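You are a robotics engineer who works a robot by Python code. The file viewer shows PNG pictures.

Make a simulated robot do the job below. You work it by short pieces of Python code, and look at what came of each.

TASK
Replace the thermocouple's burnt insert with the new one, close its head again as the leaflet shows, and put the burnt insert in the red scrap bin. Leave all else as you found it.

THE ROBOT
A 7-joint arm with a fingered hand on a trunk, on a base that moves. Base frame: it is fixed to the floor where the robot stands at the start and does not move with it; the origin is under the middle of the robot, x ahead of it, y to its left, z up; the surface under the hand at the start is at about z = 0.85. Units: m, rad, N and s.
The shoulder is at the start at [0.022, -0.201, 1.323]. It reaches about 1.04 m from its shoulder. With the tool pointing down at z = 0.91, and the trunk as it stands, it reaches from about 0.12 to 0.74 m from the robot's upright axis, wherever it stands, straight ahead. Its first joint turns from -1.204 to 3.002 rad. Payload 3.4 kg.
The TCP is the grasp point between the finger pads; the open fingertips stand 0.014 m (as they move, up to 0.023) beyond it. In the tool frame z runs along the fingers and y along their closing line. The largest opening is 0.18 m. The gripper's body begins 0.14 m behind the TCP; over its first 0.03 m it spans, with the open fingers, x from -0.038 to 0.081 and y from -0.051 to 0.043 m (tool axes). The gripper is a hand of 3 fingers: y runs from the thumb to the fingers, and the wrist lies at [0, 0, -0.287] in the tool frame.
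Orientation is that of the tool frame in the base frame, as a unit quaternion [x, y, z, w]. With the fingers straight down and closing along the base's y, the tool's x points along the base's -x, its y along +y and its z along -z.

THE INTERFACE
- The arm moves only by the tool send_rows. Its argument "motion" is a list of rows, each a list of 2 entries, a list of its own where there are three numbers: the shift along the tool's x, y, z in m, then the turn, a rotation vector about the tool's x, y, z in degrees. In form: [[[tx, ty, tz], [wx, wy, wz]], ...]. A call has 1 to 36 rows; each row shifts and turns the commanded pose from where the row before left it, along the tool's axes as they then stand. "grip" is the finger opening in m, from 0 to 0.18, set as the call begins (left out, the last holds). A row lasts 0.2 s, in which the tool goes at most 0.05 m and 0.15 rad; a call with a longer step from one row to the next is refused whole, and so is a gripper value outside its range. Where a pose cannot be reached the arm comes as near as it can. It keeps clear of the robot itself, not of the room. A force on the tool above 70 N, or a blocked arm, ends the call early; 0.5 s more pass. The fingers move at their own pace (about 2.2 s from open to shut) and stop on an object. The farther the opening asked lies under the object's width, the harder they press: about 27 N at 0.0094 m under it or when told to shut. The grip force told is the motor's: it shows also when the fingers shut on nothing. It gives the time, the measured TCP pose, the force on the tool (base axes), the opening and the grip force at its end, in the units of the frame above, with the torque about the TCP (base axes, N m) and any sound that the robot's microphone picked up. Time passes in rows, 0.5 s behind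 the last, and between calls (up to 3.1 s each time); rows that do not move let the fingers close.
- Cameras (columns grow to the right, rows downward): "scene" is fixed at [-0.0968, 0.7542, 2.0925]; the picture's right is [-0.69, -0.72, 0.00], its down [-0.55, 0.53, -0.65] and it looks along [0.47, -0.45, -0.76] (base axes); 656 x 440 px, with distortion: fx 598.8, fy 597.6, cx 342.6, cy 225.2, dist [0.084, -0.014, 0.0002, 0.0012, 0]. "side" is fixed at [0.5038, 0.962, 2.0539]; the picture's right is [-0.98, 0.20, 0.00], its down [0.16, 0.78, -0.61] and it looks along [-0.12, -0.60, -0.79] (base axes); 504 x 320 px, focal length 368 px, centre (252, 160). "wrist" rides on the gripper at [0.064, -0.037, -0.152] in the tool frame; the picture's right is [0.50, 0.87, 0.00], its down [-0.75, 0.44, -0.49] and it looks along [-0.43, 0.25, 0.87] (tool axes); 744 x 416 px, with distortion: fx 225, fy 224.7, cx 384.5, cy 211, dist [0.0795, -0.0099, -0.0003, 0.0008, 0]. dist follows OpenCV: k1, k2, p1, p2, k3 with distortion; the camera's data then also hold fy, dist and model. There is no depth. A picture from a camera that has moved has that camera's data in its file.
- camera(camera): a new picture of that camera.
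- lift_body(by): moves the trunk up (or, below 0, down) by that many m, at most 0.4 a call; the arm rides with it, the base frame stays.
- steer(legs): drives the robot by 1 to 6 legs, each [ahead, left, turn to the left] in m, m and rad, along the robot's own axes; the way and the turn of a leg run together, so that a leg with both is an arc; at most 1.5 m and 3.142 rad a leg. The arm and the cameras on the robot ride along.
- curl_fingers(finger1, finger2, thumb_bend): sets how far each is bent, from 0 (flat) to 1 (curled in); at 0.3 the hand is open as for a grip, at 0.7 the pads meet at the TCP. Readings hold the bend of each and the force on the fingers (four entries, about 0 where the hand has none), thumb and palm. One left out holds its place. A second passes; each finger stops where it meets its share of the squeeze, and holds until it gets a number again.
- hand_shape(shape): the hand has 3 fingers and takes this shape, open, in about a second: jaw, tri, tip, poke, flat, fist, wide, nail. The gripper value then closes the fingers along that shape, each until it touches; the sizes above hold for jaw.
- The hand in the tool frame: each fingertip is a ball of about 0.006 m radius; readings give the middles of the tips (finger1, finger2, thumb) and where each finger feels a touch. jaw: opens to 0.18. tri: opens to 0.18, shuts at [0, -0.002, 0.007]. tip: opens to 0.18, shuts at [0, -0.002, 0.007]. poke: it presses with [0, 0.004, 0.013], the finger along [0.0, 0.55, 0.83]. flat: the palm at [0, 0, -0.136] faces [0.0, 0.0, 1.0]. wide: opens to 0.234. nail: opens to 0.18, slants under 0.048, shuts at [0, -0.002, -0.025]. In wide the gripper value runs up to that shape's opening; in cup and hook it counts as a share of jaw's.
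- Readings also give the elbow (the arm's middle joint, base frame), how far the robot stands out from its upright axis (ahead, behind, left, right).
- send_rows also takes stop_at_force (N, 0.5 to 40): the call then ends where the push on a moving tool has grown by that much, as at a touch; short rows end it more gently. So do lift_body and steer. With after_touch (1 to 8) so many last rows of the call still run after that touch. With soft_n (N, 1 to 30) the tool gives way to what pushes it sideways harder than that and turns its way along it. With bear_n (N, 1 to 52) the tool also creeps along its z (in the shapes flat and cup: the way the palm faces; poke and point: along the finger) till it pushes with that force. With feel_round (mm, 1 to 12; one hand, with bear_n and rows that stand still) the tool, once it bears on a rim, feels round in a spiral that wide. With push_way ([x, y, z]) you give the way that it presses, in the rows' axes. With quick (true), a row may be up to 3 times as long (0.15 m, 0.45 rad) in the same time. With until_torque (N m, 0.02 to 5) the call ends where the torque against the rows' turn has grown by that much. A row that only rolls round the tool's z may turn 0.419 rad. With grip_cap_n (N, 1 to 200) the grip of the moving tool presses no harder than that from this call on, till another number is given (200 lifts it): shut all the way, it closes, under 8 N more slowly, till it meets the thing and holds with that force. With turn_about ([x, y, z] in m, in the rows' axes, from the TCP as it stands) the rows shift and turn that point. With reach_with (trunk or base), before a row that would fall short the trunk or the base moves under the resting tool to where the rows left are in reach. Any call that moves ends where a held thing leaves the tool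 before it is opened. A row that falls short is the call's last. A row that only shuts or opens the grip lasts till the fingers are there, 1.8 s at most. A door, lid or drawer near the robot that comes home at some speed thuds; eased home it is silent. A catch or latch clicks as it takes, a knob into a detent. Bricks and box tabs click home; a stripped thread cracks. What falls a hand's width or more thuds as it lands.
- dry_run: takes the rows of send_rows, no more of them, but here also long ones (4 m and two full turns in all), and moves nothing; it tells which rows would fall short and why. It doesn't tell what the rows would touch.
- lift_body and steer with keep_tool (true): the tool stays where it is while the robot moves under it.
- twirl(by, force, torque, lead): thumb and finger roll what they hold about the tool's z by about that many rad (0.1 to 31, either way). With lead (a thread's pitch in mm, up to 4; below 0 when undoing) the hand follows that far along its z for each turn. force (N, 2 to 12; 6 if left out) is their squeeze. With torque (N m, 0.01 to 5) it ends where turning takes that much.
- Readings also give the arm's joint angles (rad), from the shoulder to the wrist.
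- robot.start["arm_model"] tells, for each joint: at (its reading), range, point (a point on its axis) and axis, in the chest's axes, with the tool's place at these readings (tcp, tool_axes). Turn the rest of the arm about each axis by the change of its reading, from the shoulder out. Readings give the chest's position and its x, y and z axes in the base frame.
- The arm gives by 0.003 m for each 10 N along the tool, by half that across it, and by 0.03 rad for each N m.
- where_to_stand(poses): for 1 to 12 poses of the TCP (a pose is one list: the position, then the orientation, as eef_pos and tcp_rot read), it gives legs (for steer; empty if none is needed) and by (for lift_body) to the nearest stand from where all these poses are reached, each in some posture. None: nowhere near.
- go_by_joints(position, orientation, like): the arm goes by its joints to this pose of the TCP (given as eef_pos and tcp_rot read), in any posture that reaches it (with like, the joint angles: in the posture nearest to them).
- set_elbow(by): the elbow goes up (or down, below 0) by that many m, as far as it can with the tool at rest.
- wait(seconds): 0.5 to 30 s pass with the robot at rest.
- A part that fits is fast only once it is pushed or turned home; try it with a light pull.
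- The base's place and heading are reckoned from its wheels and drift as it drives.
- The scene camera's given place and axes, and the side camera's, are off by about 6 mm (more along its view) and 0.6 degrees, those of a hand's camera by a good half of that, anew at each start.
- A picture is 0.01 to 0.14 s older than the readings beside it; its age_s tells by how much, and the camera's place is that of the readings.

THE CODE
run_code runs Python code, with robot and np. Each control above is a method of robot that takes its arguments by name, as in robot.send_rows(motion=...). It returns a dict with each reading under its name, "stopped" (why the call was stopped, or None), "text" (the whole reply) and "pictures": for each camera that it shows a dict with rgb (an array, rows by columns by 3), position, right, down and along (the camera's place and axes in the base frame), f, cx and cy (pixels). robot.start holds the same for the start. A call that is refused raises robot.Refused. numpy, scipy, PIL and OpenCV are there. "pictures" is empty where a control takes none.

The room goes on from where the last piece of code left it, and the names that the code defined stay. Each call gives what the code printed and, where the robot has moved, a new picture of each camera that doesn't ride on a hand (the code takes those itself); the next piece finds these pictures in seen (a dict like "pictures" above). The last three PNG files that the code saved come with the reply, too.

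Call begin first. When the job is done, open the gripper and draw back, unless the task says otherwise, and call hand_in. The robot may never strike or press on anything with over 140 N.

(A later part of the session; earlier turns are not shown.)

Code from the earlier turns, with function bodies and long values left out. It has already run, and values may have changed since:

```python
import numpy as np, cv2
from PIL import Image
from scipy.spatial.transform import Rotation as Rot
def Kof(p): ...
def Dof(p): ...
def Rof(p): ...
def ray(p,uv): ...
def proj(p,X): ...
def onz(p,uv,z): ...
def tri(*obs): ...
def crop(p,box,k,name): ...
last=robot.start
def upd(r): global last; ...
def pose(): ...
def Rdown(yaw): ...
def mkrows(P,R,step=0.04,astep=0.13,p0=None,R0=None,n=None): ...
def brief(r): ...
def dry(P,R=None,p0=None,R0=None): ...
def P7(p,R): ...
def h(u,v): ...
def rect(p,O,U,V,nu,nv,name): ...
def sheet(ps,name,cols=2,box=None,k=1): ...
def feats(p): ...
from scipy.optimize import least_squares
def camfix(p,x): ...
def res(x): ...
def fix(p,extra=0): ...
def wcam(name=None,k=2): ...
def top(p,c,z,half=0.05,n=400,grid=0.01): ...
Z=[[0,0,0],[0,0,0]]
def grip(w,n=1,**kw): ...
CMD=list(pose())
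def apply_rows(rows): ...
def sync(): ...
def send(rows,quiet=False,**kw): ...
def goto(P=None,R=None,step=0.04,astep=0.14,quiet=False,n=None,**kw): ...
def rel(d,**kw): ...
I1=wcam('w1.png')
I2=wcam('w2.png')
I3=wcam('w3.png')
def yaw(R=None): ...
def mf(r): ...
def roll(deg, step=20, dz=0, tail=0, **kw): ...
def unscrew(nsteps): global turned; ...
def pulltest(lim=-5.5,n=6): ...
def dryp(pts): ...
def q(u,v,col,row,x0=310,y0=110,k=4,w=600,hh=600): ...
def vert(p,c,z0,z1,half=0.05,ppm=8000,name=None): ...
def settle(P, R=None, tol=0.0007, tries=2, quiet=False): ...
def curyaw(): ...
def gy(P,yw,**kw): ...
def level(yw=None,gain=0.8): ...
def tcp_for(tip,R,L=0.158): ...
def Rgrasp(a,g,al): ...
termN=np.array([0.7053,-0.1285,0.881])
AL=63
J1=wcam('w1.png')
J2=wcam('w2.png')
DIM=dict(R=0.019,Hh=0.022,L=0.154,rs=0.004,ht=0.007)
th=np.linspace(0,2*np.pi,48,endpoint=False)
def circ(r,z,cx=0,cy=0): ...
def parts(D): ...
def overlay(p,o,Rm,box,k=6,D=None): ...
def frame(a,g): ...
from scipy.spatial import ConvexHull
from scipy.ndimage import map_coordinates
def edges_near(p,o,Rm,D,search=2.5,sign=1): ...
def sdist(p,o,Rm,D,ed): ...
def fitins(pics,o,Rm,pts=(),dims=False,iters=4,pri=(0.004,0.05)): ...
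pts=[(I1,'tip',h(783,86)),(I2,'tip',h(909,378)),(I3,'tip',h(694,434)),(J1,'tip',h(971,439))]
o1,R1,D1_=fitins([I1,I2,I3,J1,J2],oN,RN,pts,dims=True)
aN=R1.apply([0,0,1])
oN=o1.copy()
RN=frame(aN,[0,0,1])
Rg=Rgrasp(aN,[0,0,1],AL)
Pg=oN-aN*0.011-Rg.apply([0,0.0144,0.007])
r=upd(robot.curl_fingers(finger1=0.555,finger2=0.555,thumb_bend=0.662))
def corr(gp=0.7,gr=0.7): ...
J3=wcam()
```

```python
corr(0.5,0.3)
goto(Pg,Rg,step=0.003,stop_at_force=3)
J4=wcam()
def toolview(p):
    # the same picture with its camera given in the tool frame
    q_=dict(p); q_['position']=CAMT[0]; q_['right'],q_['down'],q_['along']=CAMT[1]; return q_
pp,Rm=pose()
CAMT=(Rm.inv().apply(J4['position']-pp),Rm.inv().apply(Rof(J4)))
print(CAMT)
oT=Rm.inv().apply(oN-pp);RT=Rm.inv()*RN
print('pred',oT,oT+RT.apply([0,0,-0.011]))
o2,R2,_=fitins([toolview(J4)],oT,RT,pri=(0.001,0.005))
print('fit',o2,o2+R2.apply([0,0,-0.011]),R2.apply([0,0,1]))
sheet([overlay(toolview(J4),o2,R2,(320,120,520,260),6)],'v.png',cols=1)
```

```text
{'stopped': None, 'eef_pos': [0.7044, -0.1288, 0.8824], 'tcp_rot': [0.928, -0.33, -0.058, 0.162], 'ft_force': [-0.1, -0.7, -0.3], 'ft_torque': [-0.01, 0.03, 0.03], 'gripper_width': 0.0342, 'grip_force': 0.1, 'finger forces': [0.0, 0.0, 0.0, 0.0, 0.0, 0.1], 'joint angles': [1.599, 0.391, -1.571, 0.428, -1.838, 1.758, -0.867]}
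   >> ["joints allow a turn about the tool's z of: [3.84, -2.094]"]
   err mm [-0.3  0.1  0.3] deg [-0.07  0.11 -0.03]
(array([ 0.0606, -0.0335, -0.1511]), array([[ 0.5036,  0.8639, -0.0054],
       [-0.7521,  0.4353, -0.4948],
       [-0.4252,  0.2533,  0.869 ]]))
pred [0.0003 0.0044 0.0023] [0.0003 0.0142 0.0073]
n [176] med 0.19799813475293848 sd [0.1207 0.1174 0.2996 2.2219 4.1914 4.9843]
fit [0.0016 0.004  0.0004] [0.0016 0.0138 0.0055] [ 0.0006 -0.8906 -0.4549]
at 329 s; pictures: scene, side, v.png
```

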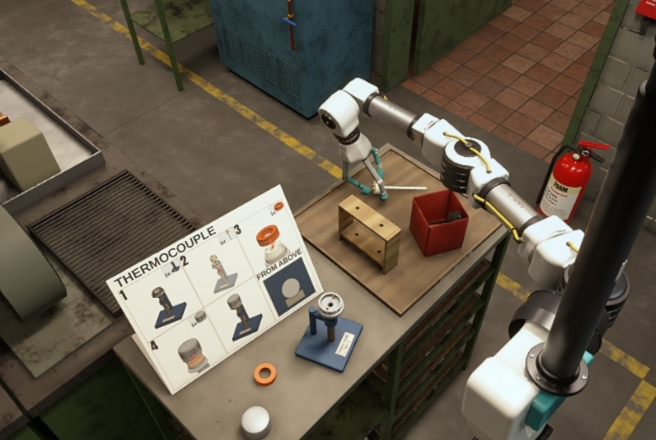

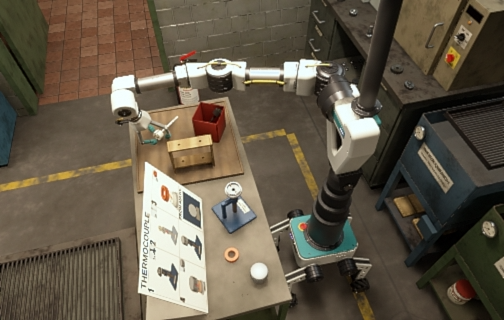

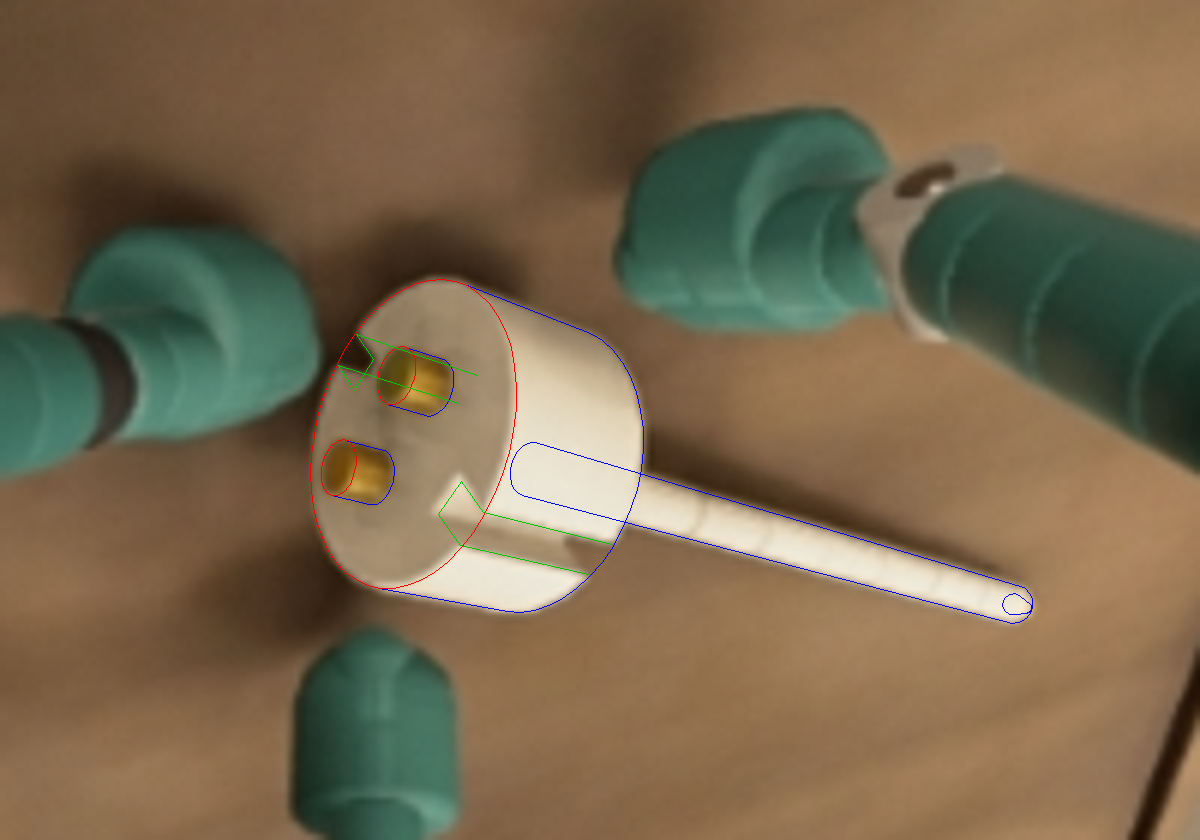

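```python
send([[[0.0007,0,0],[0,0,0]]],quiet=True)
def curl(**k):
    r=upd(robot.curl_fingers(**k)); print(k,r['bend'],'F',r['finger forces'],'tips',r['fingertips'],'touch',r.get('touch'),mf(r),r['stopped']); return r
curl(finger1=0.585,finger2=0.585,thumb_bend=0.675)
ims=[wcam()]
for f in (0.592,0.598,0.604):
    r=curl(finger1=f,finger2=f)
    if min(r['finger forces'][:2])>1.5: break
ims.append(wcam())
sheet([overlay(toolview(p),o2-[0.0007,0,0],R2,(320,120,520,260),4) for p in ims],'v.png',cols=2)
```

```text
{'finger1': 0.585, 'finger2': 0.585, 'thumb_bend': 0.675} [0.58, 0.58, 0.67] F [0.1, 0.0, 0.0, 0.0, 0.0, 0.0] tips [[0.0288, 0.0162, 0.0075], [-0.0289, 0.017, 0.007], [0.0003, -0.0127, 0.0084]] touch None [-0.01 -0.04 -0.23] None
{'finger1': 0.592, 'finger2': 0.592} [0.59, 0.59, 0.67] F [0.0, 0.0, 0.1, 0.0, 0.0, 0.0] tips [[0.0266, 0.016, 0.0074], [-0.0279, 0.0163, 0.007], [0.0003, -0.0127, 0.0084]] touch None [ 0.06 -0.1   0.05] None
{'finger1': 0.598, 'finger2': 0.598} [0.59, 0.59, 0.67] F [0.0, 0.0, 0.1, 0.0, 0.1, 0.0] tips [[0.0266, 0.016, 0.0074], [-0.0279, 0.0163, 0.007], [0.0003, -0.0127, 0.0084]] touch None [ 0.02  0.03 -0.15] None
{'finger1': 0.604, 'finger2': 0.604} [0.6, 0.6, 0.67] F [0.1, 0.3, 0.1, 0.1, 0.0, 0.0] tips [[0.0255, 0.0148, 0.0069], [-0.0266, 0.0151, 0.0068], [0.0003, -0.0127, 0.0084]] touch None [0.11 0.21 0.  ] None
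at 334 s; pictures: scene, side, v.png
```

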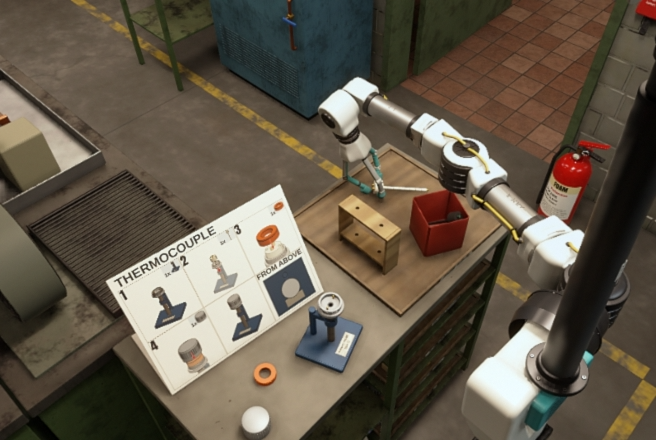

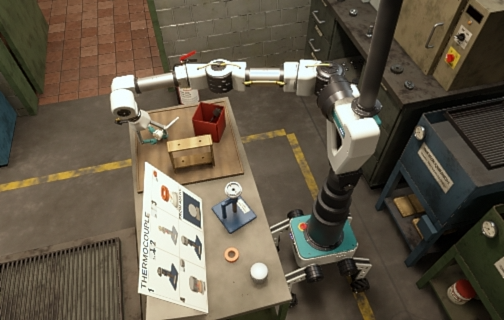

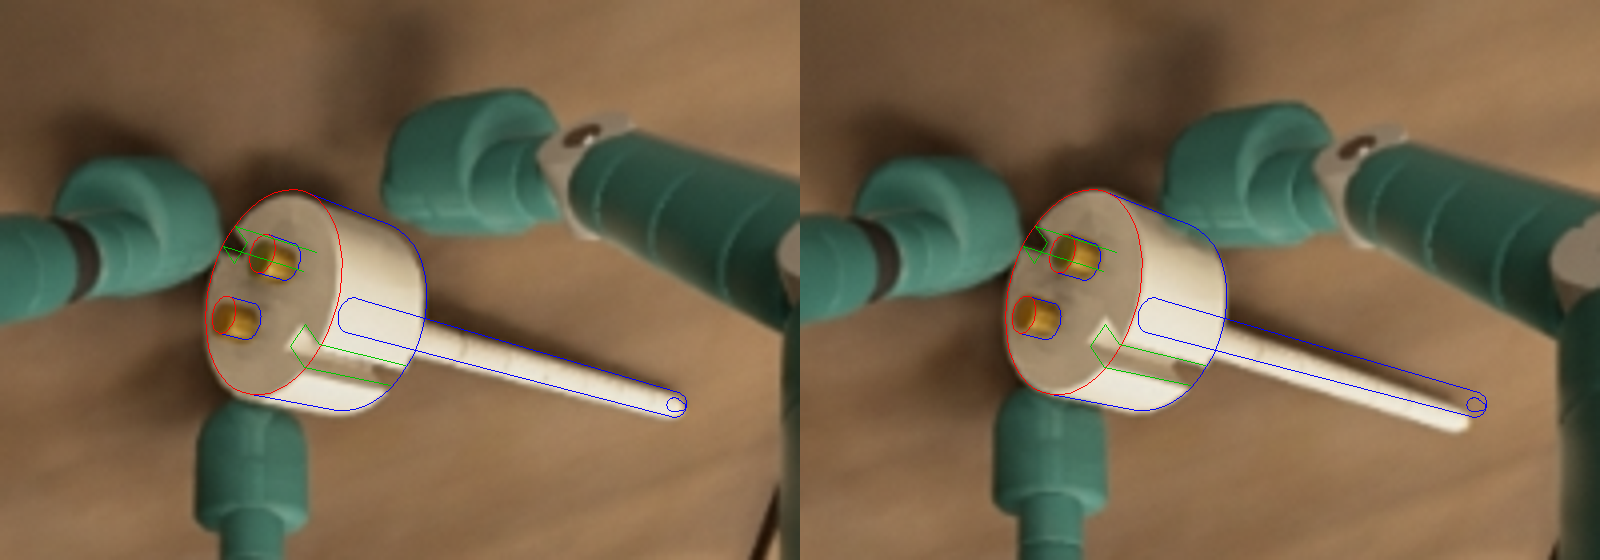

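```python
ims=[]
for f in (0.612,0.62):
    r=curl(finger1=f,finger2=f)
    if min(r['finger forces'][:2])>3: break
ims.append(wcam())
sheet([overlay(toolview(p),o2-[0.0007,0,0],R2,(320,120,520,260),5) for p in ims],'v.png',cols=1)
```

```text
{'finger1': 0.612, 'finger2': 0.612} [0.61, 0.6, 0.67] F [3.6, 3.7, 0.0, 0.0, 0.0, 0.0] tips [[0.0235, 0.013, 0.0068], [-0.0235, 0.014, 0.0077], [0.0003, -0.0127, 0.0084]] touch [[0.019, 0.0126, 0.0078], [-0.0204, 0.0144, 0.009], None] [-0.04  0.17  0.27] None
at 335 s; pictures: scene, side, v.png
```

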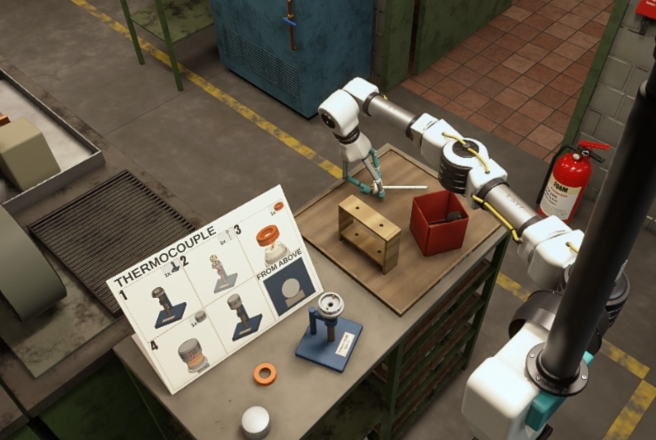

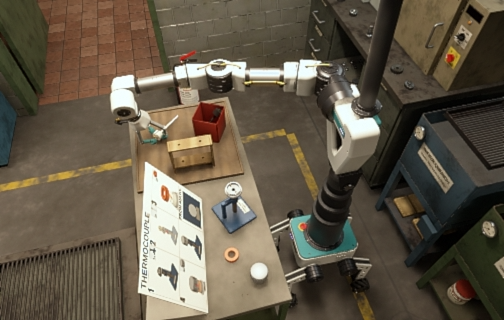

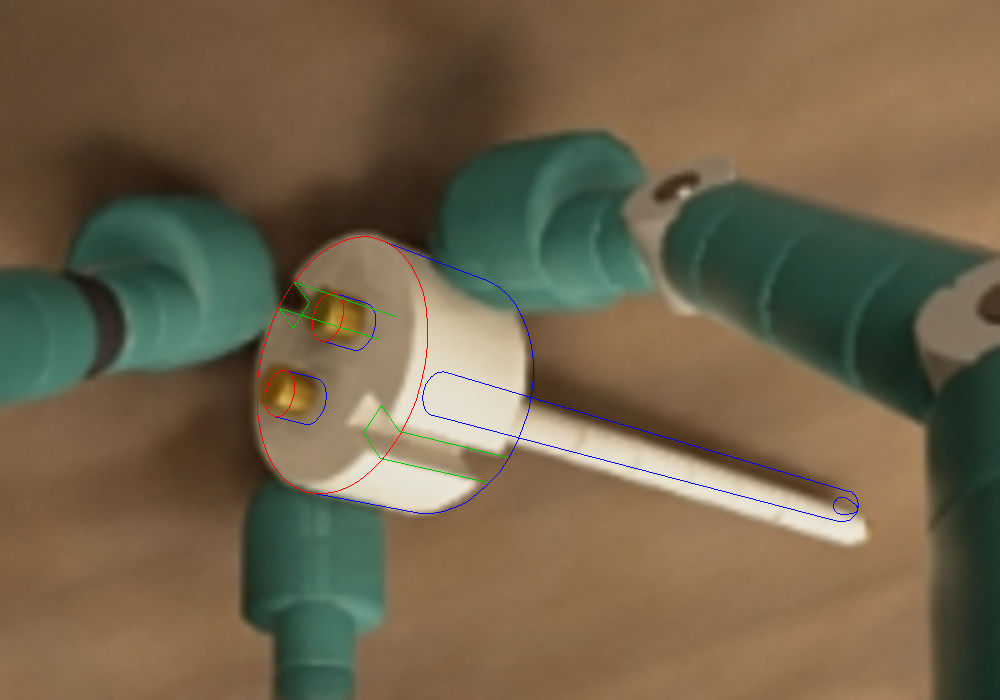

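```python
ims=[]
for t in (0.685,0.693,0.70,0.707,0.714):
    r=curl(thumb_bend=t)
    if r['finger forces'][4]>1.5: break
ims.append(wcam())
r=curl(finger1=0.625,finger2=0.625)
ims.append(wcam())
sheet([overlay(toolview(p),o2-[0.0007,0,0],R2,(320,120,520,260),4) for p in ims],'v.png',cols=2)
```

```text
{'thumb_bend': 0.685} [0.6, 0.61, 0.69] F [2.9, 2.8, 0.1, 0.0, 0.0, 0.1] tips [[0.0239, 0.0145, 0.0074], [-0.0246, 0.0126, 0.0063], [0.0005, -0.011, 0.0069]] touch [[0.019, 0.014, 0.0074], [-0.0192, 0.0125, 0.0072], None] [-0.15  0.01  0.26] None
{'thumb_bend': 0.693} [0.61, 0.6, 0.69] F [2.5, 2.5, 0.0, 0.0, 0.1, 0.0] tips [[0.024, 0.0131, 0.0086], [-0.0244, 0.0151, 0.0071], [0.0, -0.0086, 0.0078]] touch [[0.0198, 0.0127, 0.0071], [-0.0192, 0.0147, 0.006], None] [ 0.34 -0.03  0.14] None
{'thumb_bend': 0.7} [0.61, 0.6, 0.7] F [2.7, 2.3, 0.0, 0.0, 0.1, 0.1] tips [[0.0228, 0.0131, 0.0067], [-0.025, 0.0147, 0.0084], [-0.0002, -0.0059, 0.0068]] touch [[0.0192, 0.0126, 0.0061], [-0.0197, 0.0137, 0.0079], None] [-0.27 -0.18  0.12] None
{'thumb_bend': 0.707} [0.6, 0.61, 0.7] F [3.0, 3.2, 0.1, 0.0, 0.1, 0.1] tips [[0.0256, 0.0158, 0.0086], [-0.0229, 0.0142, 0.0065], [0.0002, -0.0068, 0.008]] touch [[0.0205, 0.014, 0.0083], [-0.0183, 0.0145, 0.008], None] [ 0.33  0.06 -0.02] None
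{'thumb_bend': 0.714} [0.61, 0.6, 0.71] F [2.8, 2.1, 0.0, 0.0, 2.0, 0.1] tips [[0.0237, 0.0132, 0.007], [-0.0249, 0.0139, 0.0065], [0.0002, -0.0039, 0.0058]] touch [[0.0192, 0.0132, 0.0069], [-0.02, 0.0143, 0.007], [0.0005, -0.0015, 0.0052]] [ 0.33 -0.07  0.07] None
{'finger1': 0.625, 'finger2': 0.625} [0.61, 0.6, 0.71] F [4.6, 4.5, 0.0, 0.0, 2.4, 0.0] tips [[0.0221, 0.0124, 0.0093], [-0.024, 0.013, 0.0086], [0.0002, -0.0039, 0.0058]] touch [[0.0181, 0.014, 0.0094], [-0.0193, 0.014, 0.0092], [0.0007, -0.0024, 0.0045]] [0.33 0.07 0.8 ] None
at 341 s; pictures: scene, side, v.png
```

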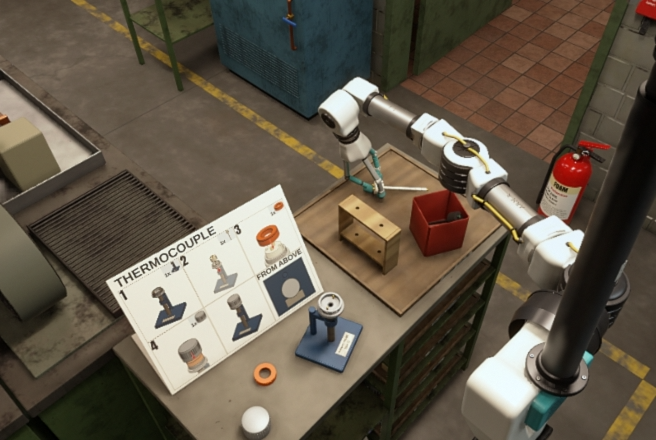

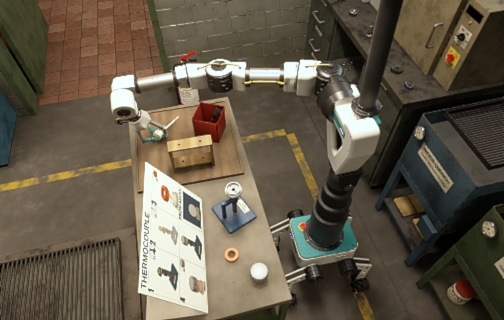

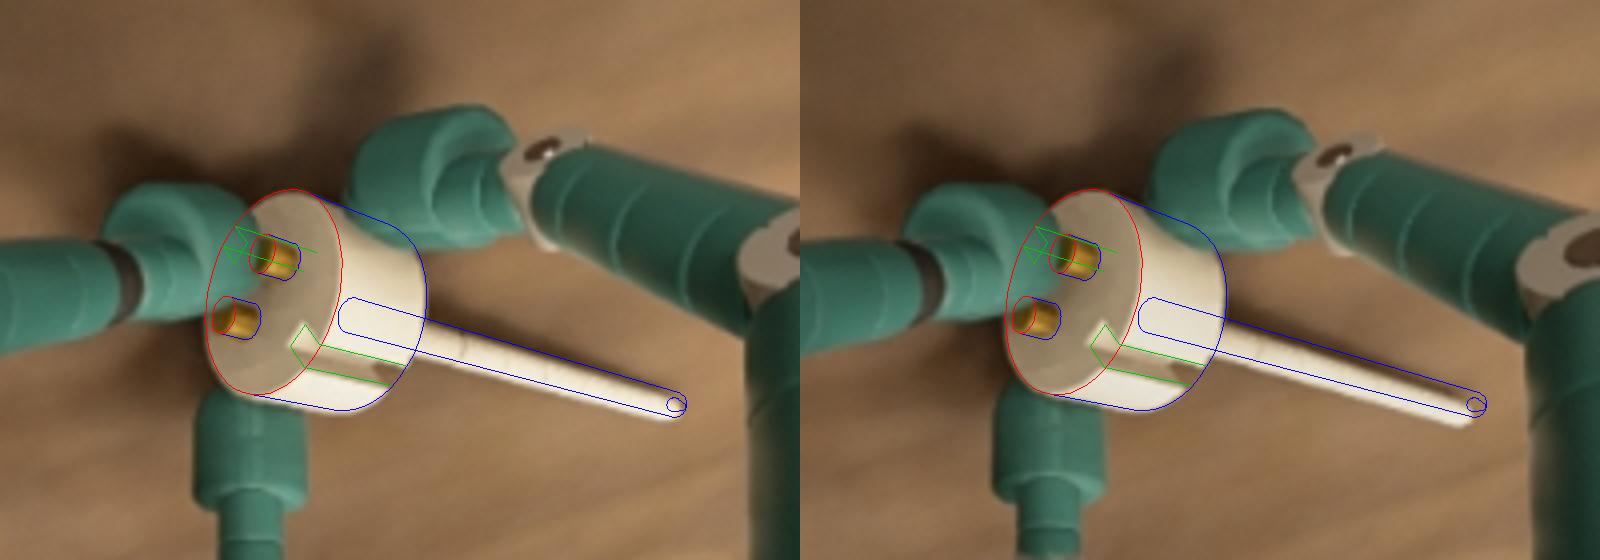

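```python
r=curl(finger1=0.635,finger2=0.635,thumb_bend=0.725)
ims=[wcam()]
r=rel([0,0,0.015],step=0.003); print(r['shape'],r['fingertips'])
ims.append(wcam())
r=upd(robot.wait(seconds=5)); brief(r)
ims.append(wcam())
sheet([overlay(toolview(p),o2-[0.0007,0,0],R2,(340,140,520,250),5) for p in ims],'v.png',cols=2)
```

```text
{'finger1': 0.635, 'finger2': 0.635, 'thumb_bend': 0.725} [0.61, 0.6, 0.73] F [4.0, 4.9, 0.0, 0.0, 4.7, 0.0] tips [[0.0233, 0.0131, 0.0082], [-0.0242, 0.0151, 0.0077], [-0.0005, 0.0021, 0.0044]] touch [[0.0188, 0.0135, 0.0074], [-0.0199, 0.015, 0.0081], [-0.0013, 0.0038, 0.0029]] [0.34 0.54 0.32] None
{'stopped': None, 'eef_pos': [0.7058, -0.132, 0.8971], 'tcp_rot': [0.928, -0.33, -0.057, 0.162], 'ft_force': [0.2, 0.3, -0.9], 'ft_torque': [0.02, -0.02, 0.0], 'gripper_width': 0.0102, 'grip_force': 6.8, 'finger forces': [4.0, 4.6, 0.1, 0.0, 4.5, 0.0], 'joint angles': [1.62, 0.389, -1.573, 0.421, -1.838, 1.775, -0.878]}
   >> ['touch: [[0.0191, 0.0134, 0.0067], [-0.0186, 0.0148, 0.0073], [0.0, 0.006, 0.0041]]', "joints allow a turn about the tool's z of: [3.84, -2.094]"]
   err mm [ 0.6 -2.7  0. ] deg [-0.11  0.01 -0.01]
fingers [[0.0227, 0.0124, 0.0079], [-0.0242, 0.0151, 0.0077], [0.0004, 0.0029, 0.0044]]
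{'stopped': None, 'eef_pos': [0.7058, -0.1321, 0.8972], 'tcp_rot': [0.928, -0.33, -0.057, 0.162], 'ft_force': [0.1, -0.1, -0.9], 'ft_torque': [0.03, -0.01, 0.0], 'gripper_width': 0.0102, 'grip_force': 6.2, 'finger forces': [4.0, 4.5, 0.1, 0.1, 4.5, 0.0], 'joint angles': [1.62, 0.389, -1.573, 0.421, -1.838, 1.775, -0.878]}
   >> ['mean force: [-0.12, 0.05, -0.65]', 'touch: [[0.0188, 0.0135, 0.0078], [-0.0187, 0.0141, 0.0075], [0.0, 0.0061, 0.0035]]']
at 348 s; pictures: scene, side, v.png
```

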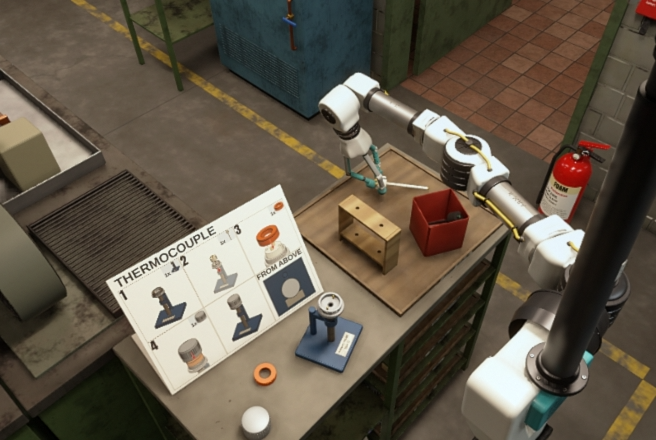

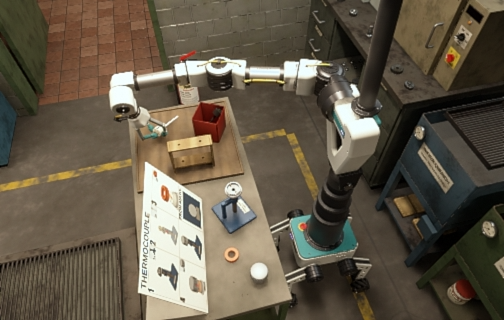

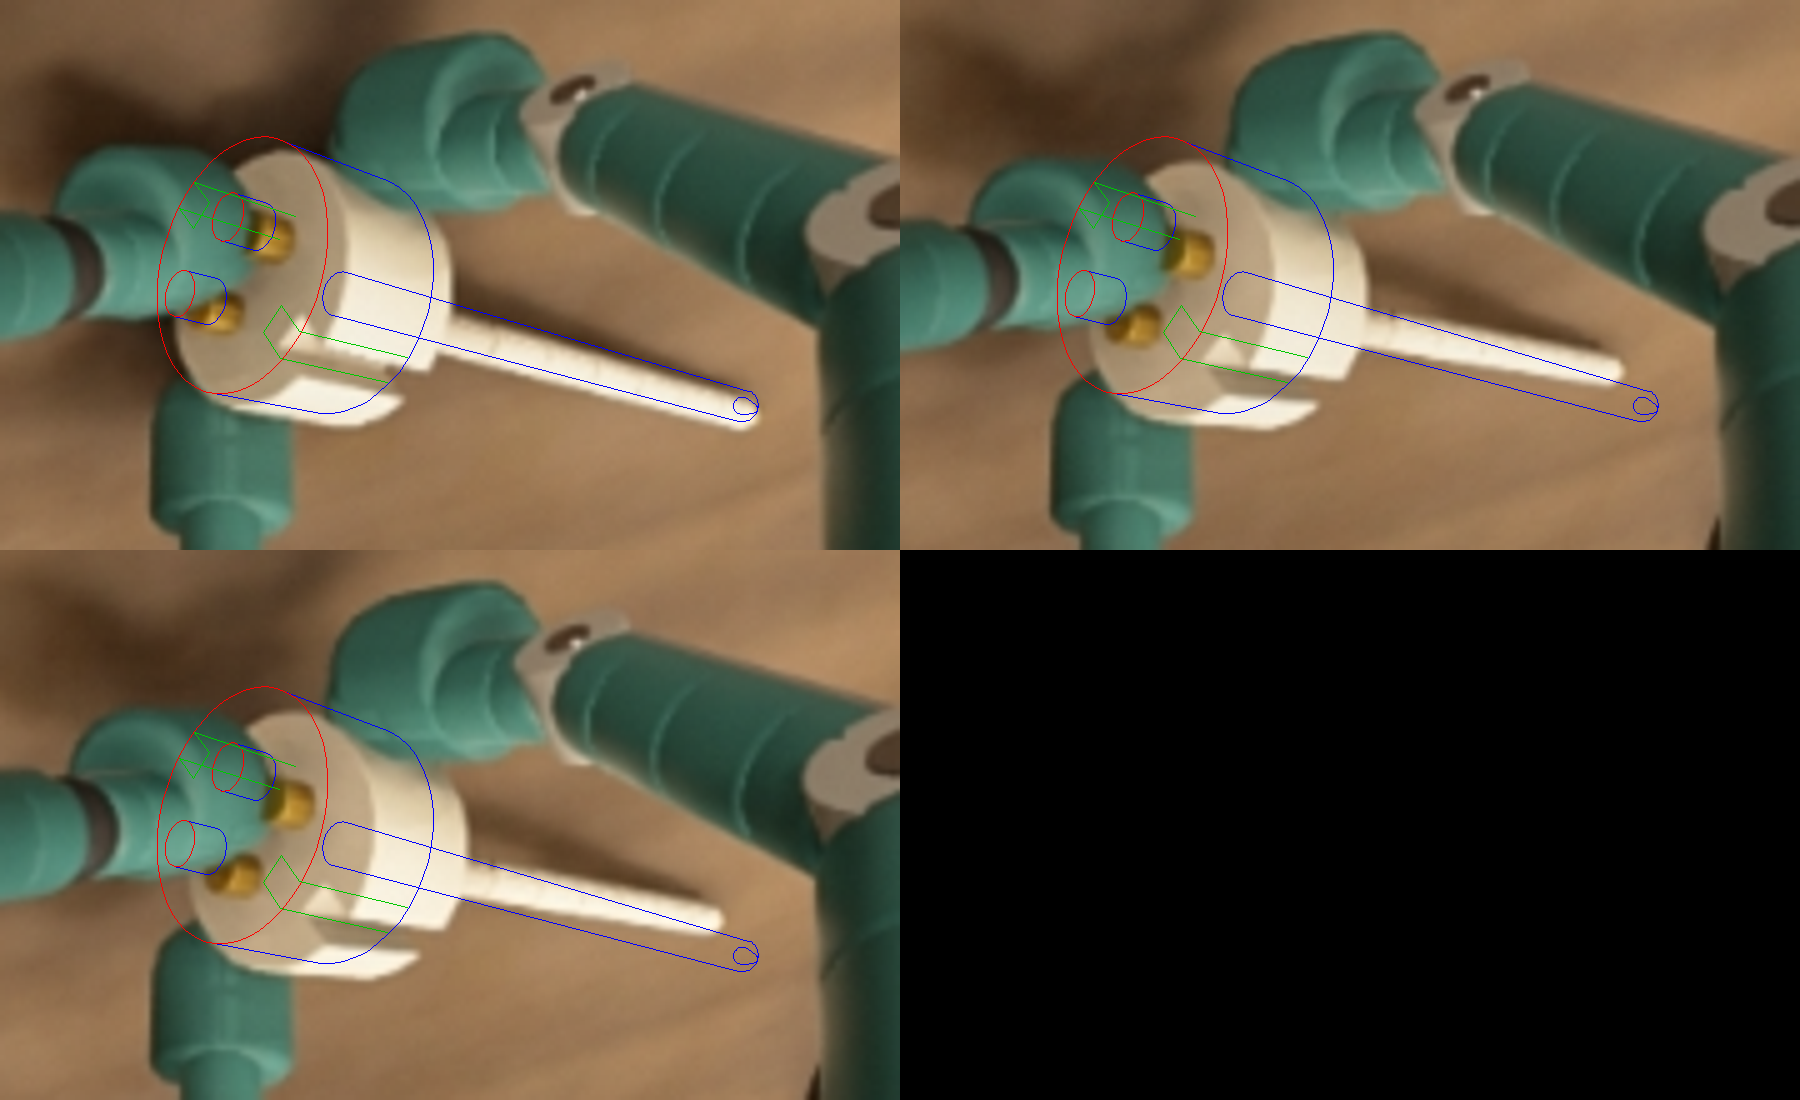

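```python
def cq(u,v,col,row): return q(u,v,col,row,340,140,5,900,550)
pA=toolview(ims[2])
def guess(p,o,Rm,pts,pri=(0.005,0.2)):
    def f(x):
        o2=o+x[:3];R2=Rm*Rot.from_rotvec(x[3:])
        return np.r_[np.concatenate([(proj(p,o2+R2.apply(X))[0]-uv) for X,uv in pts]),x[:3]/pri[0],x[3:]/pri[1]]
    s=least_squares(f,np.zeros(6),x_scale=1e-3); print('res',np.round(s.fun[:-6],1)); return o+s.x[:3],Rm*Rot.from_rotvec(s.x[3:])
G=[([0,0,-0.155],cq(712,920,0,1)),([0.0188,-0.0025,0],cq(352,915,0,1)),([0.0188,0.0025,0],cq(325,945,0,1)),([0.0188,-0.0025,-0.0218],cq(444,928,0,1)),([0.0188,0.0025,-0.0218],cq(419,957,0,1))]
print(proj(pA,o2+R2.apply([g for g,_ in G])),[u for _,u in G])
```

```text
[[489.7108 220.5806]
 [396.1677 210.4994]
 [400.0477 204.964 ]
 [417.6115 215.2848]
 [421.4679 210.2536]] [(482.0, 213.6), (410.0, 212.6), (404.6, 218.6), (428.4, 215.2), (423.4, 221.0)]
at 348 s; pictures: none, as the robot has not moved
```

```python
G=[([0,0,-0.153],cq(712,920,0,1)),([0.0188,0.0025,0],cq(352,915,0,1)),([0.0188,-0.0025,0],cq(325,945,0,1)),([0.0188,0.0025,-0.0218],cq(444,928,0,1)),([0.0188,-0.0025,-0.0218],cq(419,957,0,1))]
o3,R3=guess(pA,o2,R2,G)
o3,R3,_=fitins([pA],o3,R3,pts=[(pA,g,u) for g,u in G[1:]],pri=(0.002,0.1))
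def rep(o,Rm):
    a=Rm.apply([0,0,1]); print('o',o,'a',a,'alpha',np.degrees(np.arctan2(-a[1],-a[2])),'g',Rm.apply([1,0,0]),'tipT',o+Rm.apply([0,0,-0.157]),'fingers in insert',Rm.inv().apply(np.array([t for t in last['touch'] if t])-o))
    pp,Rt_=pose(); print('tip world',pp+Rt_.apply(o+Rm.apply([0,0,-0.157])))
rep(o3,R3)
r=rel([0,0,0.02],step=0.003)
pB=toolview(wcam())
sheet([overlay(p,o3,R3,(340,140,520,250),5) for p in (pA,pB)],'v.png',cols=2)
```

```text
res [-0.   0.2 -0.7  0.6  0.5 -0.2 -0.4  0.3  0.5 -0.8]
n [100] med 0.20016303141058556 sd [ 0.1914  0.2338  0.5154  5.576   8.108  12.0584]
o [ 0.0007  0.0108 -0.0016] a [ 0.0147 -0.816  -0.5778] alpha 54.6963001654385 g [-0.0551  0.5764 -0.8153] tipT [-0.0016  0.1389  0.0891] fingers in insert [[-0.0071  0.0178 -0.0074]
 [-0.0045 -0.0196 -0.0083]
 [-0.0068 -0.0011  0.0008]]
tip world [ 0.6031 -0.2559  0.8604]
{'stopped': None, 'eef_pos': [0.7041, -0.1291, 0.9174], 'tcp_rot': [0.928, -0.33, -0.057, 0.162], 'ft_force': [0.1, -0.5, -0.2], 'ft_torque': [-0.01, -0.02, -0.03], 'gripper_width': 0.0147, 'grip_force': 4.9, 'finger forces': [4.7, 4.8, 0.1, 0.0, 0.0, 0.0], 'joint angles': [1.649, 0.394, -1.573, 0.433, -1.836, 1.805, -0.88]}
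   >> ['touch: [[0.0179, 0.0127, 0.0068], [-0.02, 0.0083, 0.0066], -]', "joints allow a turn about the tool's z of: [3.84, -2.094]"]
   err mm [-1.1  0.2  0.3] deg [-0.11  0.01 -0.01]
at 350 s; pictures: scene, side, v.png
```

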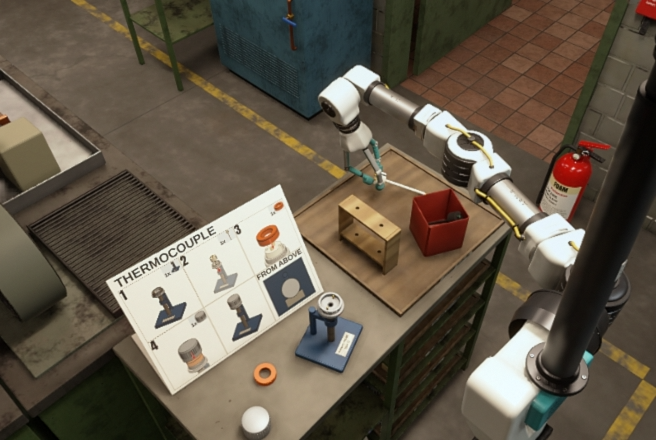

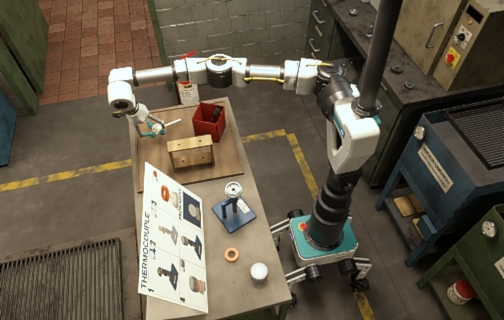

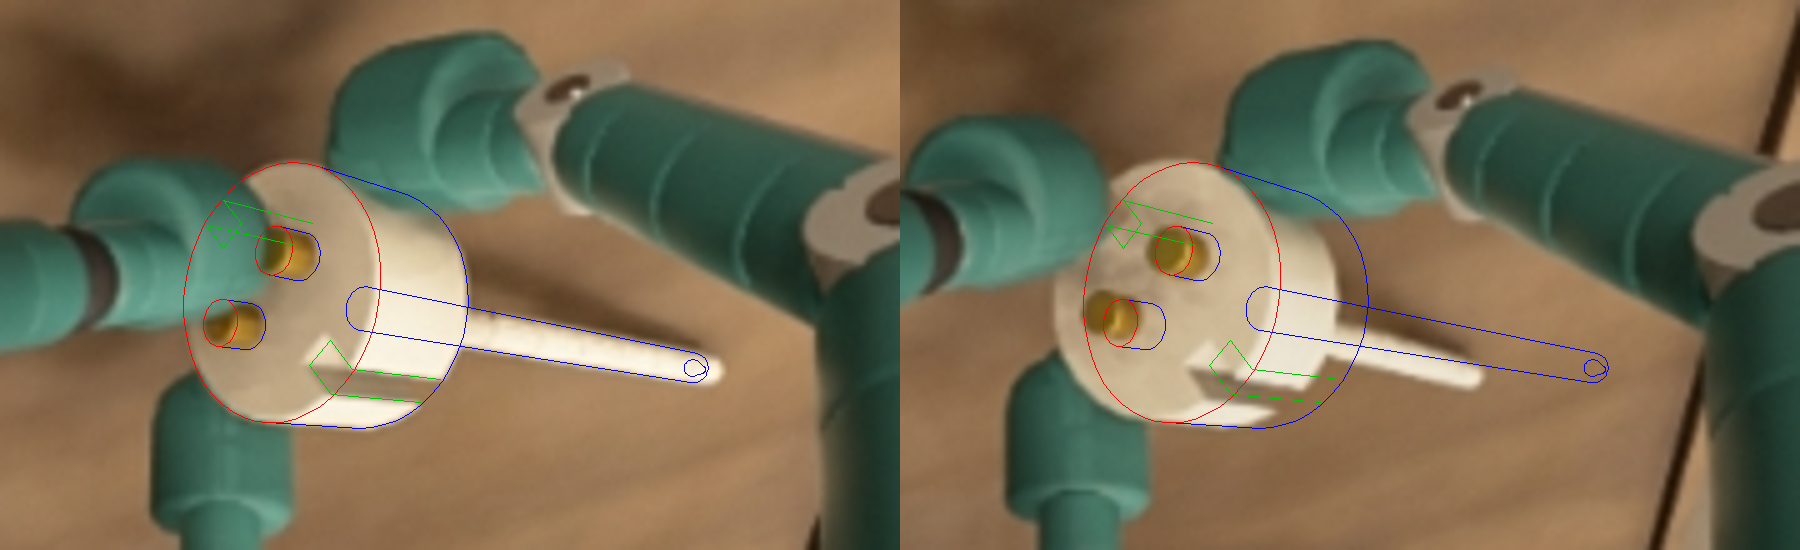

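```python
print(last['text'])
def cq(u,v,col,row): return q(u,v,col,row,340,140,5,900,550)
G=[([0,0,-0.153],cq(1472,376,1,0)),([0.0188,0.0025,0],cq(1236,371,1,0)),([0.0188,-0.0025,0],cq(1205,400,1,0)),([0.0188,0.0025,-0.0218],cq(1307,388,1,0)),([0.0188,-0.0025,-0.0218],cq(1276,413,1,0)),([0,0.007,0.006],cq(1167,250,1,0)),([0,-0.007,0.006],cq(1101,313,1,0))]
o4,R4=guess(pB,o3,R3,G)
o4,R4,_=fitins([pB],o4,R4,pts=[(pB,g,u) for g,u in G],pri=(0.002,0.1))
rep(o4,R4)
sheet([overlay(pB,o4,R4,(320,130,500,260),7)],'v.png',cols=1)
S1=robot.camera(camera='scene')['pictures']['scene'];D1=robot.camera(camera='side')['pictures']['side']
sheet([S1],'s.png',cols=1,box=(330,130,440,210),k=8)
```

```text
clock: 350.3
eef_pos: [0.7041, -0.1291, 0.9174]
tcp_rot: [0.928, -0.33, -0.057, 0.162]
ft_force: [0.1, -0.5, -0.2]
ft_torque: [-0.01, -0.02, -0.03]
gripper_width: 0.0147
grip_force: 4.9
shape: fingers
bend: [0.62, 0.62, 0.7]
finger forces: [4.7, 4.8, 0.1, 0.0, 0.0, 0.0]
fingertips: [[0.0217, 0.0119, 0.008], [-0.0245, 0.007, 0.0075], [-0.0004, -0.0079, 0.0076]]
touch: [[0.0179, 0.0127, 0.0068], [-0.02, 0.0083, 0.0066], -]
joint angles: [1.649, 0.394, -1.573, 0.433, -1.836, 1.805, -0.88]
elbow: [0.4068, -0.0956, 1.2077]
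joints allow a turn about the tool's z of: [3.84, -2.094]
trunk travel left (down, up): [-0.306, 0.236]
robot x, y, heading: [0.0014, 0.2267, -0.001]
stands out: [0.839, 0.272, 0.258, 0.404]
chest position: [0.0256, 0.2192, 1.202]
chest axes: [[0.9976, 0.0004, -0.0694], [-0.0001, 1.0, 0.0041], [0.0694, -0.0041, 0.9976]]
res [ 0.2  0.2 -0.2  1.1  0.9 -0.3 -1.   0.1  0.5 -0.9 -0.  -0.2 -0.1  0.1]
n [89] med 0.20091781134023873 sd [ 0.165   0.1342  0.383   1.6533  2.0463 10.5405]
o [-0.0002  0.0083 -0.0014] a [ 0.1454 -0.7322 -0.6653] alpha 47.740663461143974 g [-0.1642  0.6453 -0.7461] tipT [-0.023   0.1232  0.1031] fingers in insert [[-0.0062  0.0184 -0.0061]
 [-0.0027 -0.0195 -0.0082]]
tip world [ 0.5911 -0.2316  0.8621]
at 350 s; pictures: v.png, s.png
```

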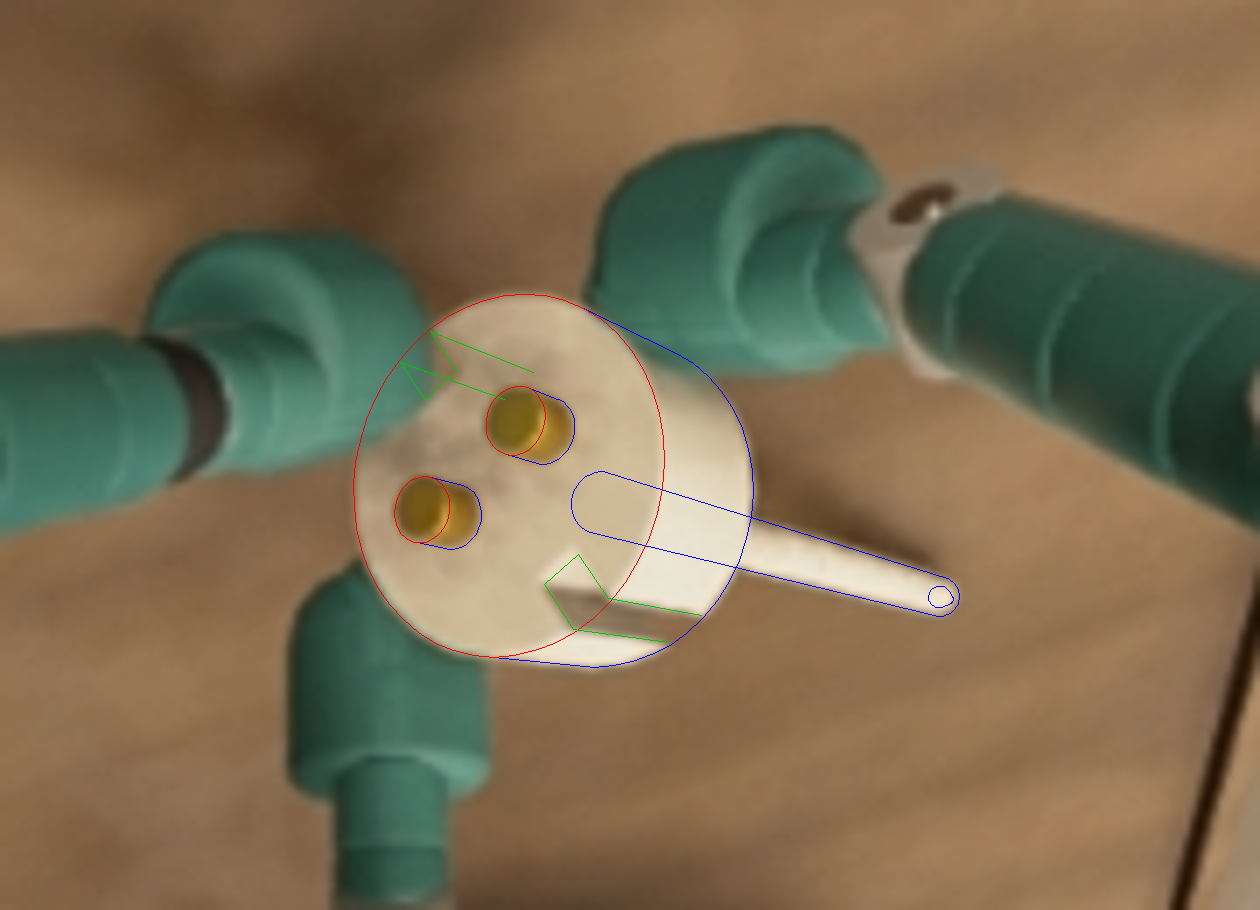

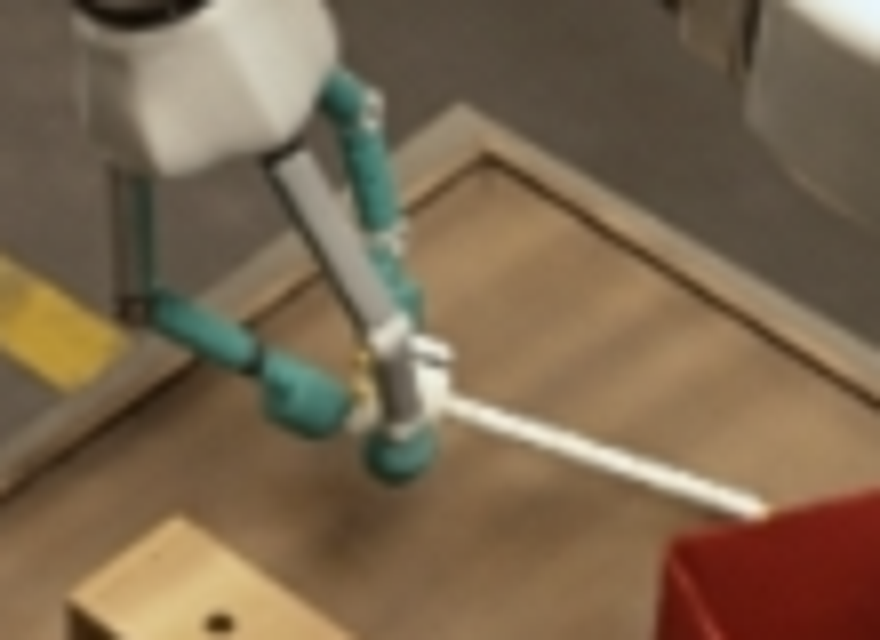

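```python
pp,Rt_=pose(); Rw=Rt_*R4; ow=pp+Rt_.apply(o4); print(ow,Rw.as_matrix())
print('lowest head pt',(ow+Rw.apply(parts(DIM)[0]))[:,2].min())
r=rel([0,0,-0.022],step=0.003); print(r['fingertips'])
pC=toolview(wcam())
r=rel([0,0,-0.015],step=0.001,stop_at_force=1.5); print(r['fingertips'])
pD=toolview(wcam())
sheet([overlay(p,o3,R3,(340,140,520,250),5) for p in (pC,pD)],'v.png',cols=2)
```

```text
[ 0.6993 -0.1346  0.9215] [[-0.3521  0.6329  0.6895]
 [-0.1708 -0.7678  0.6175]
 [ 0.9203  0.0997  0.3784]]
lowest head pt 0.89537813190117
{'stopped': None, 'eef_pos': [0.705, -0.1306, 0.896], 'tcp_rot': [0.928, -0.331, -0.059, 0.162], 'ft_force': [-0.3, -1.0, -0.7], 'ft_torque': [0.0, 0.02, 0.02], 'gripper_width': 0.0126, 'grip_force': 6.1, 'finger forces': [6.7, 6.6, 0.1, 0.0, 0.1, 0.0], 'joint angles': [1.618, 0.389, -1.573, 0.419, -1.838, 1.773, -0.88]}
   >> ['touch: [[0.0177, 0.0141, 0.0078], [-0.0198, 0.0088, 0.0081], -]', "joints allow a turn about the tool's z of: [3.84, -2.094]"]
   err mm [-0.2 -1.3  0.9] deg [-0.04  0.2  -0.15]
[[0.0224, 0.0138, 0.0085], [-0.0242, 0.0076, 0.008], [-0.0004, -0.0026, 0.0064]]
{'stopped': None, 'eef_pos': [0.7047, -0.1294, 0.8807], 'tcp_rot': [0.928, -0.33, -0.058, 0.162], 'ft_force': [0.6, 0.2, -0.3], 'ft_torque': [-0.02, 0.0, 0.04], 'gripper_width': 0.0127, 'grip_force': 6.6, 'finger forces': [6.6, 6.6, 0.1, 0.0, 0.1, 0.0], 'joint angles': [1.599, 0.387, -1.574, 0.417, -1.836, 1.754, -0.874]}
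   >> ['touch: [[0.018, 0.0137, 0.0067], [-0.0196, 0.0083, 0.0077], -]', "joints allow a turn about the tool's z of: [3.84, -2.094]"]
   err mm [-0.5 -0.1  0.6] deg [-0.07  0.11 -0.03]
[[0.0224, 0.0138, 0.0085], [-0.0242, 0.0076, 0.008], [-0.0004, -0.0026, 0.0064]]
at 356 s; pictures: scene, side, v.png
```

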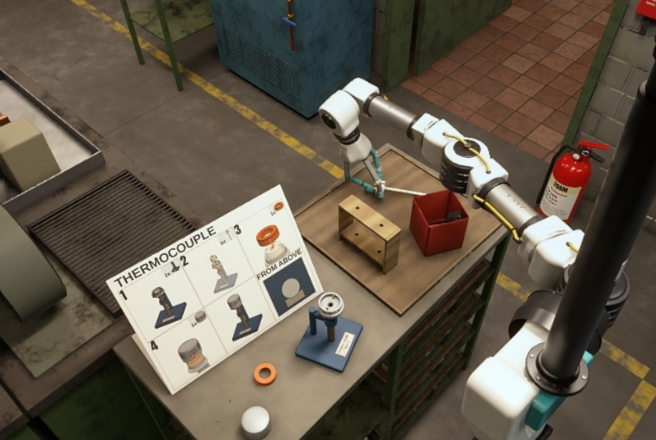

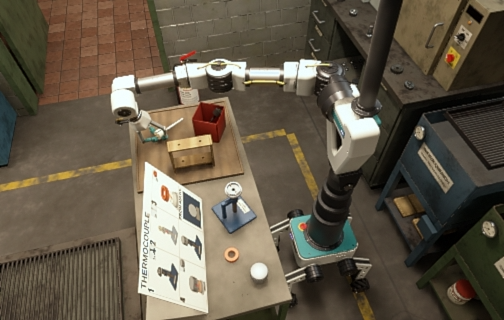

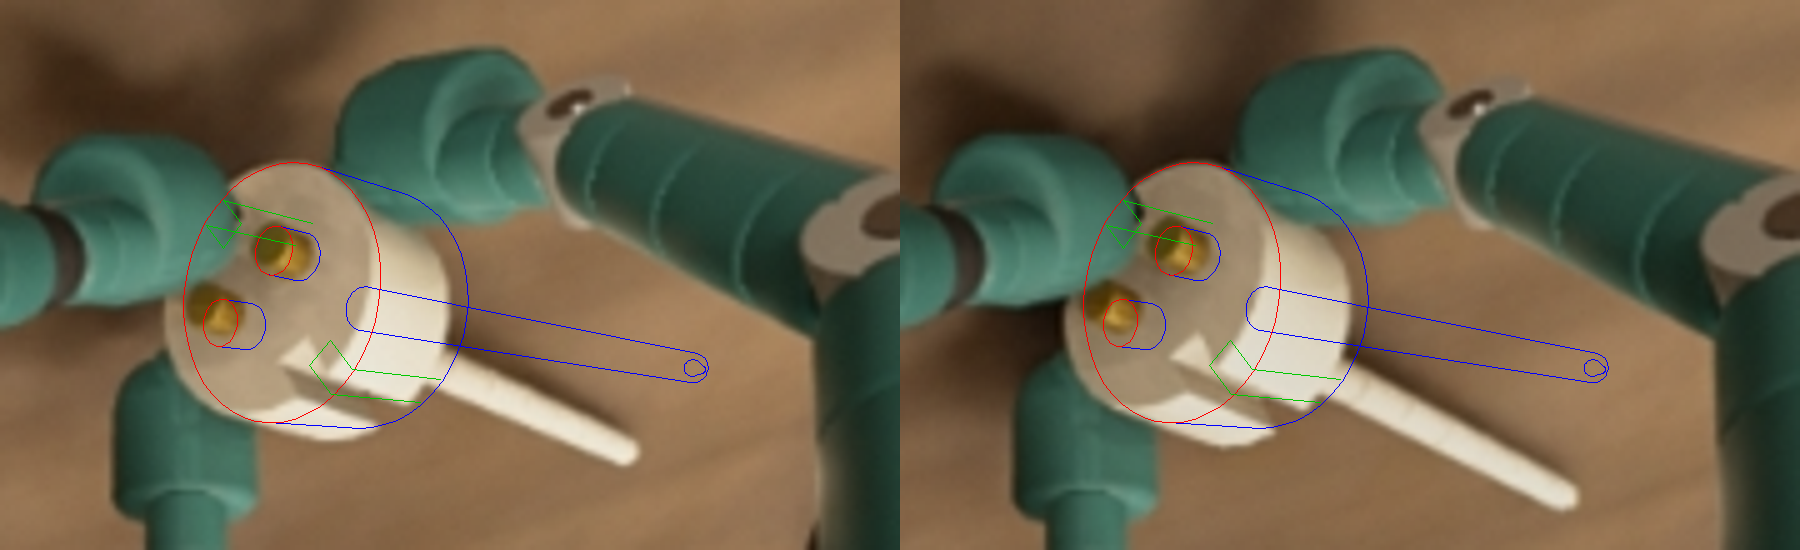

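```python
r=rel([0,0,-0.007],step=0.001,stop_at_force=1.5); print(r['fingertips'])
r=send([Z]*4,quiet=True); print(mf(r))
pD=toolview(wcam())
sheet([overlay(p,o3,R3,(340,140,520,260),5) for p in (pD,)],'v.png',cols=1)
```

```text
resync [-0.0012 -0.0022  0.0064] [-0.0013  0.002  -0.0005]
{'stopped': "stopped in row 4: the force on the tool changed by as much as was asked; the commanded pose now lies on the row's line, as far along as the tool got", 'eef_pos': [0.704, -0.1315, 0.8795], 'tcp_rot': [0.928, -0.33, -0.058, 0.162], 'ft_force': [0.1, 0.7, 0.6], 'ft_torque': [-0.02, 0.04, 0.01], 'gripper_width': 0.0132, 'grip_force': 6.9, 'finger forces': [6.8, 6.8, 0.0, 0.0, 0.0, 0.0], 'joint angles': [1.595, 0.386, -1.574, 0.412, -1.838, 1.751, -0.878]}
   >> ['touch: [[0.0171, 0.014, 0.0066], [-0.02, 0.009, 0.0076], -]', "joints allow a turn about the tool's z of: [3.84, -2.094]", "stopped in row 4: the force on the tool changed by as much as was asked; the commanded pose now lies on the row's line, as far along as the tool got"]
   err mm [-1.2 -2.2  6.4] deg [-0.07  0.11 -0.03]
[[0.0221, 0.0151, 0.0081], [-0.0235, 0.008, 0.0076], [-0.0004, -0.0026, 0.0064]]
[ 0.28  0.4  -0.3 ]
at 358 s; pictures: scene, side, v.png
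```

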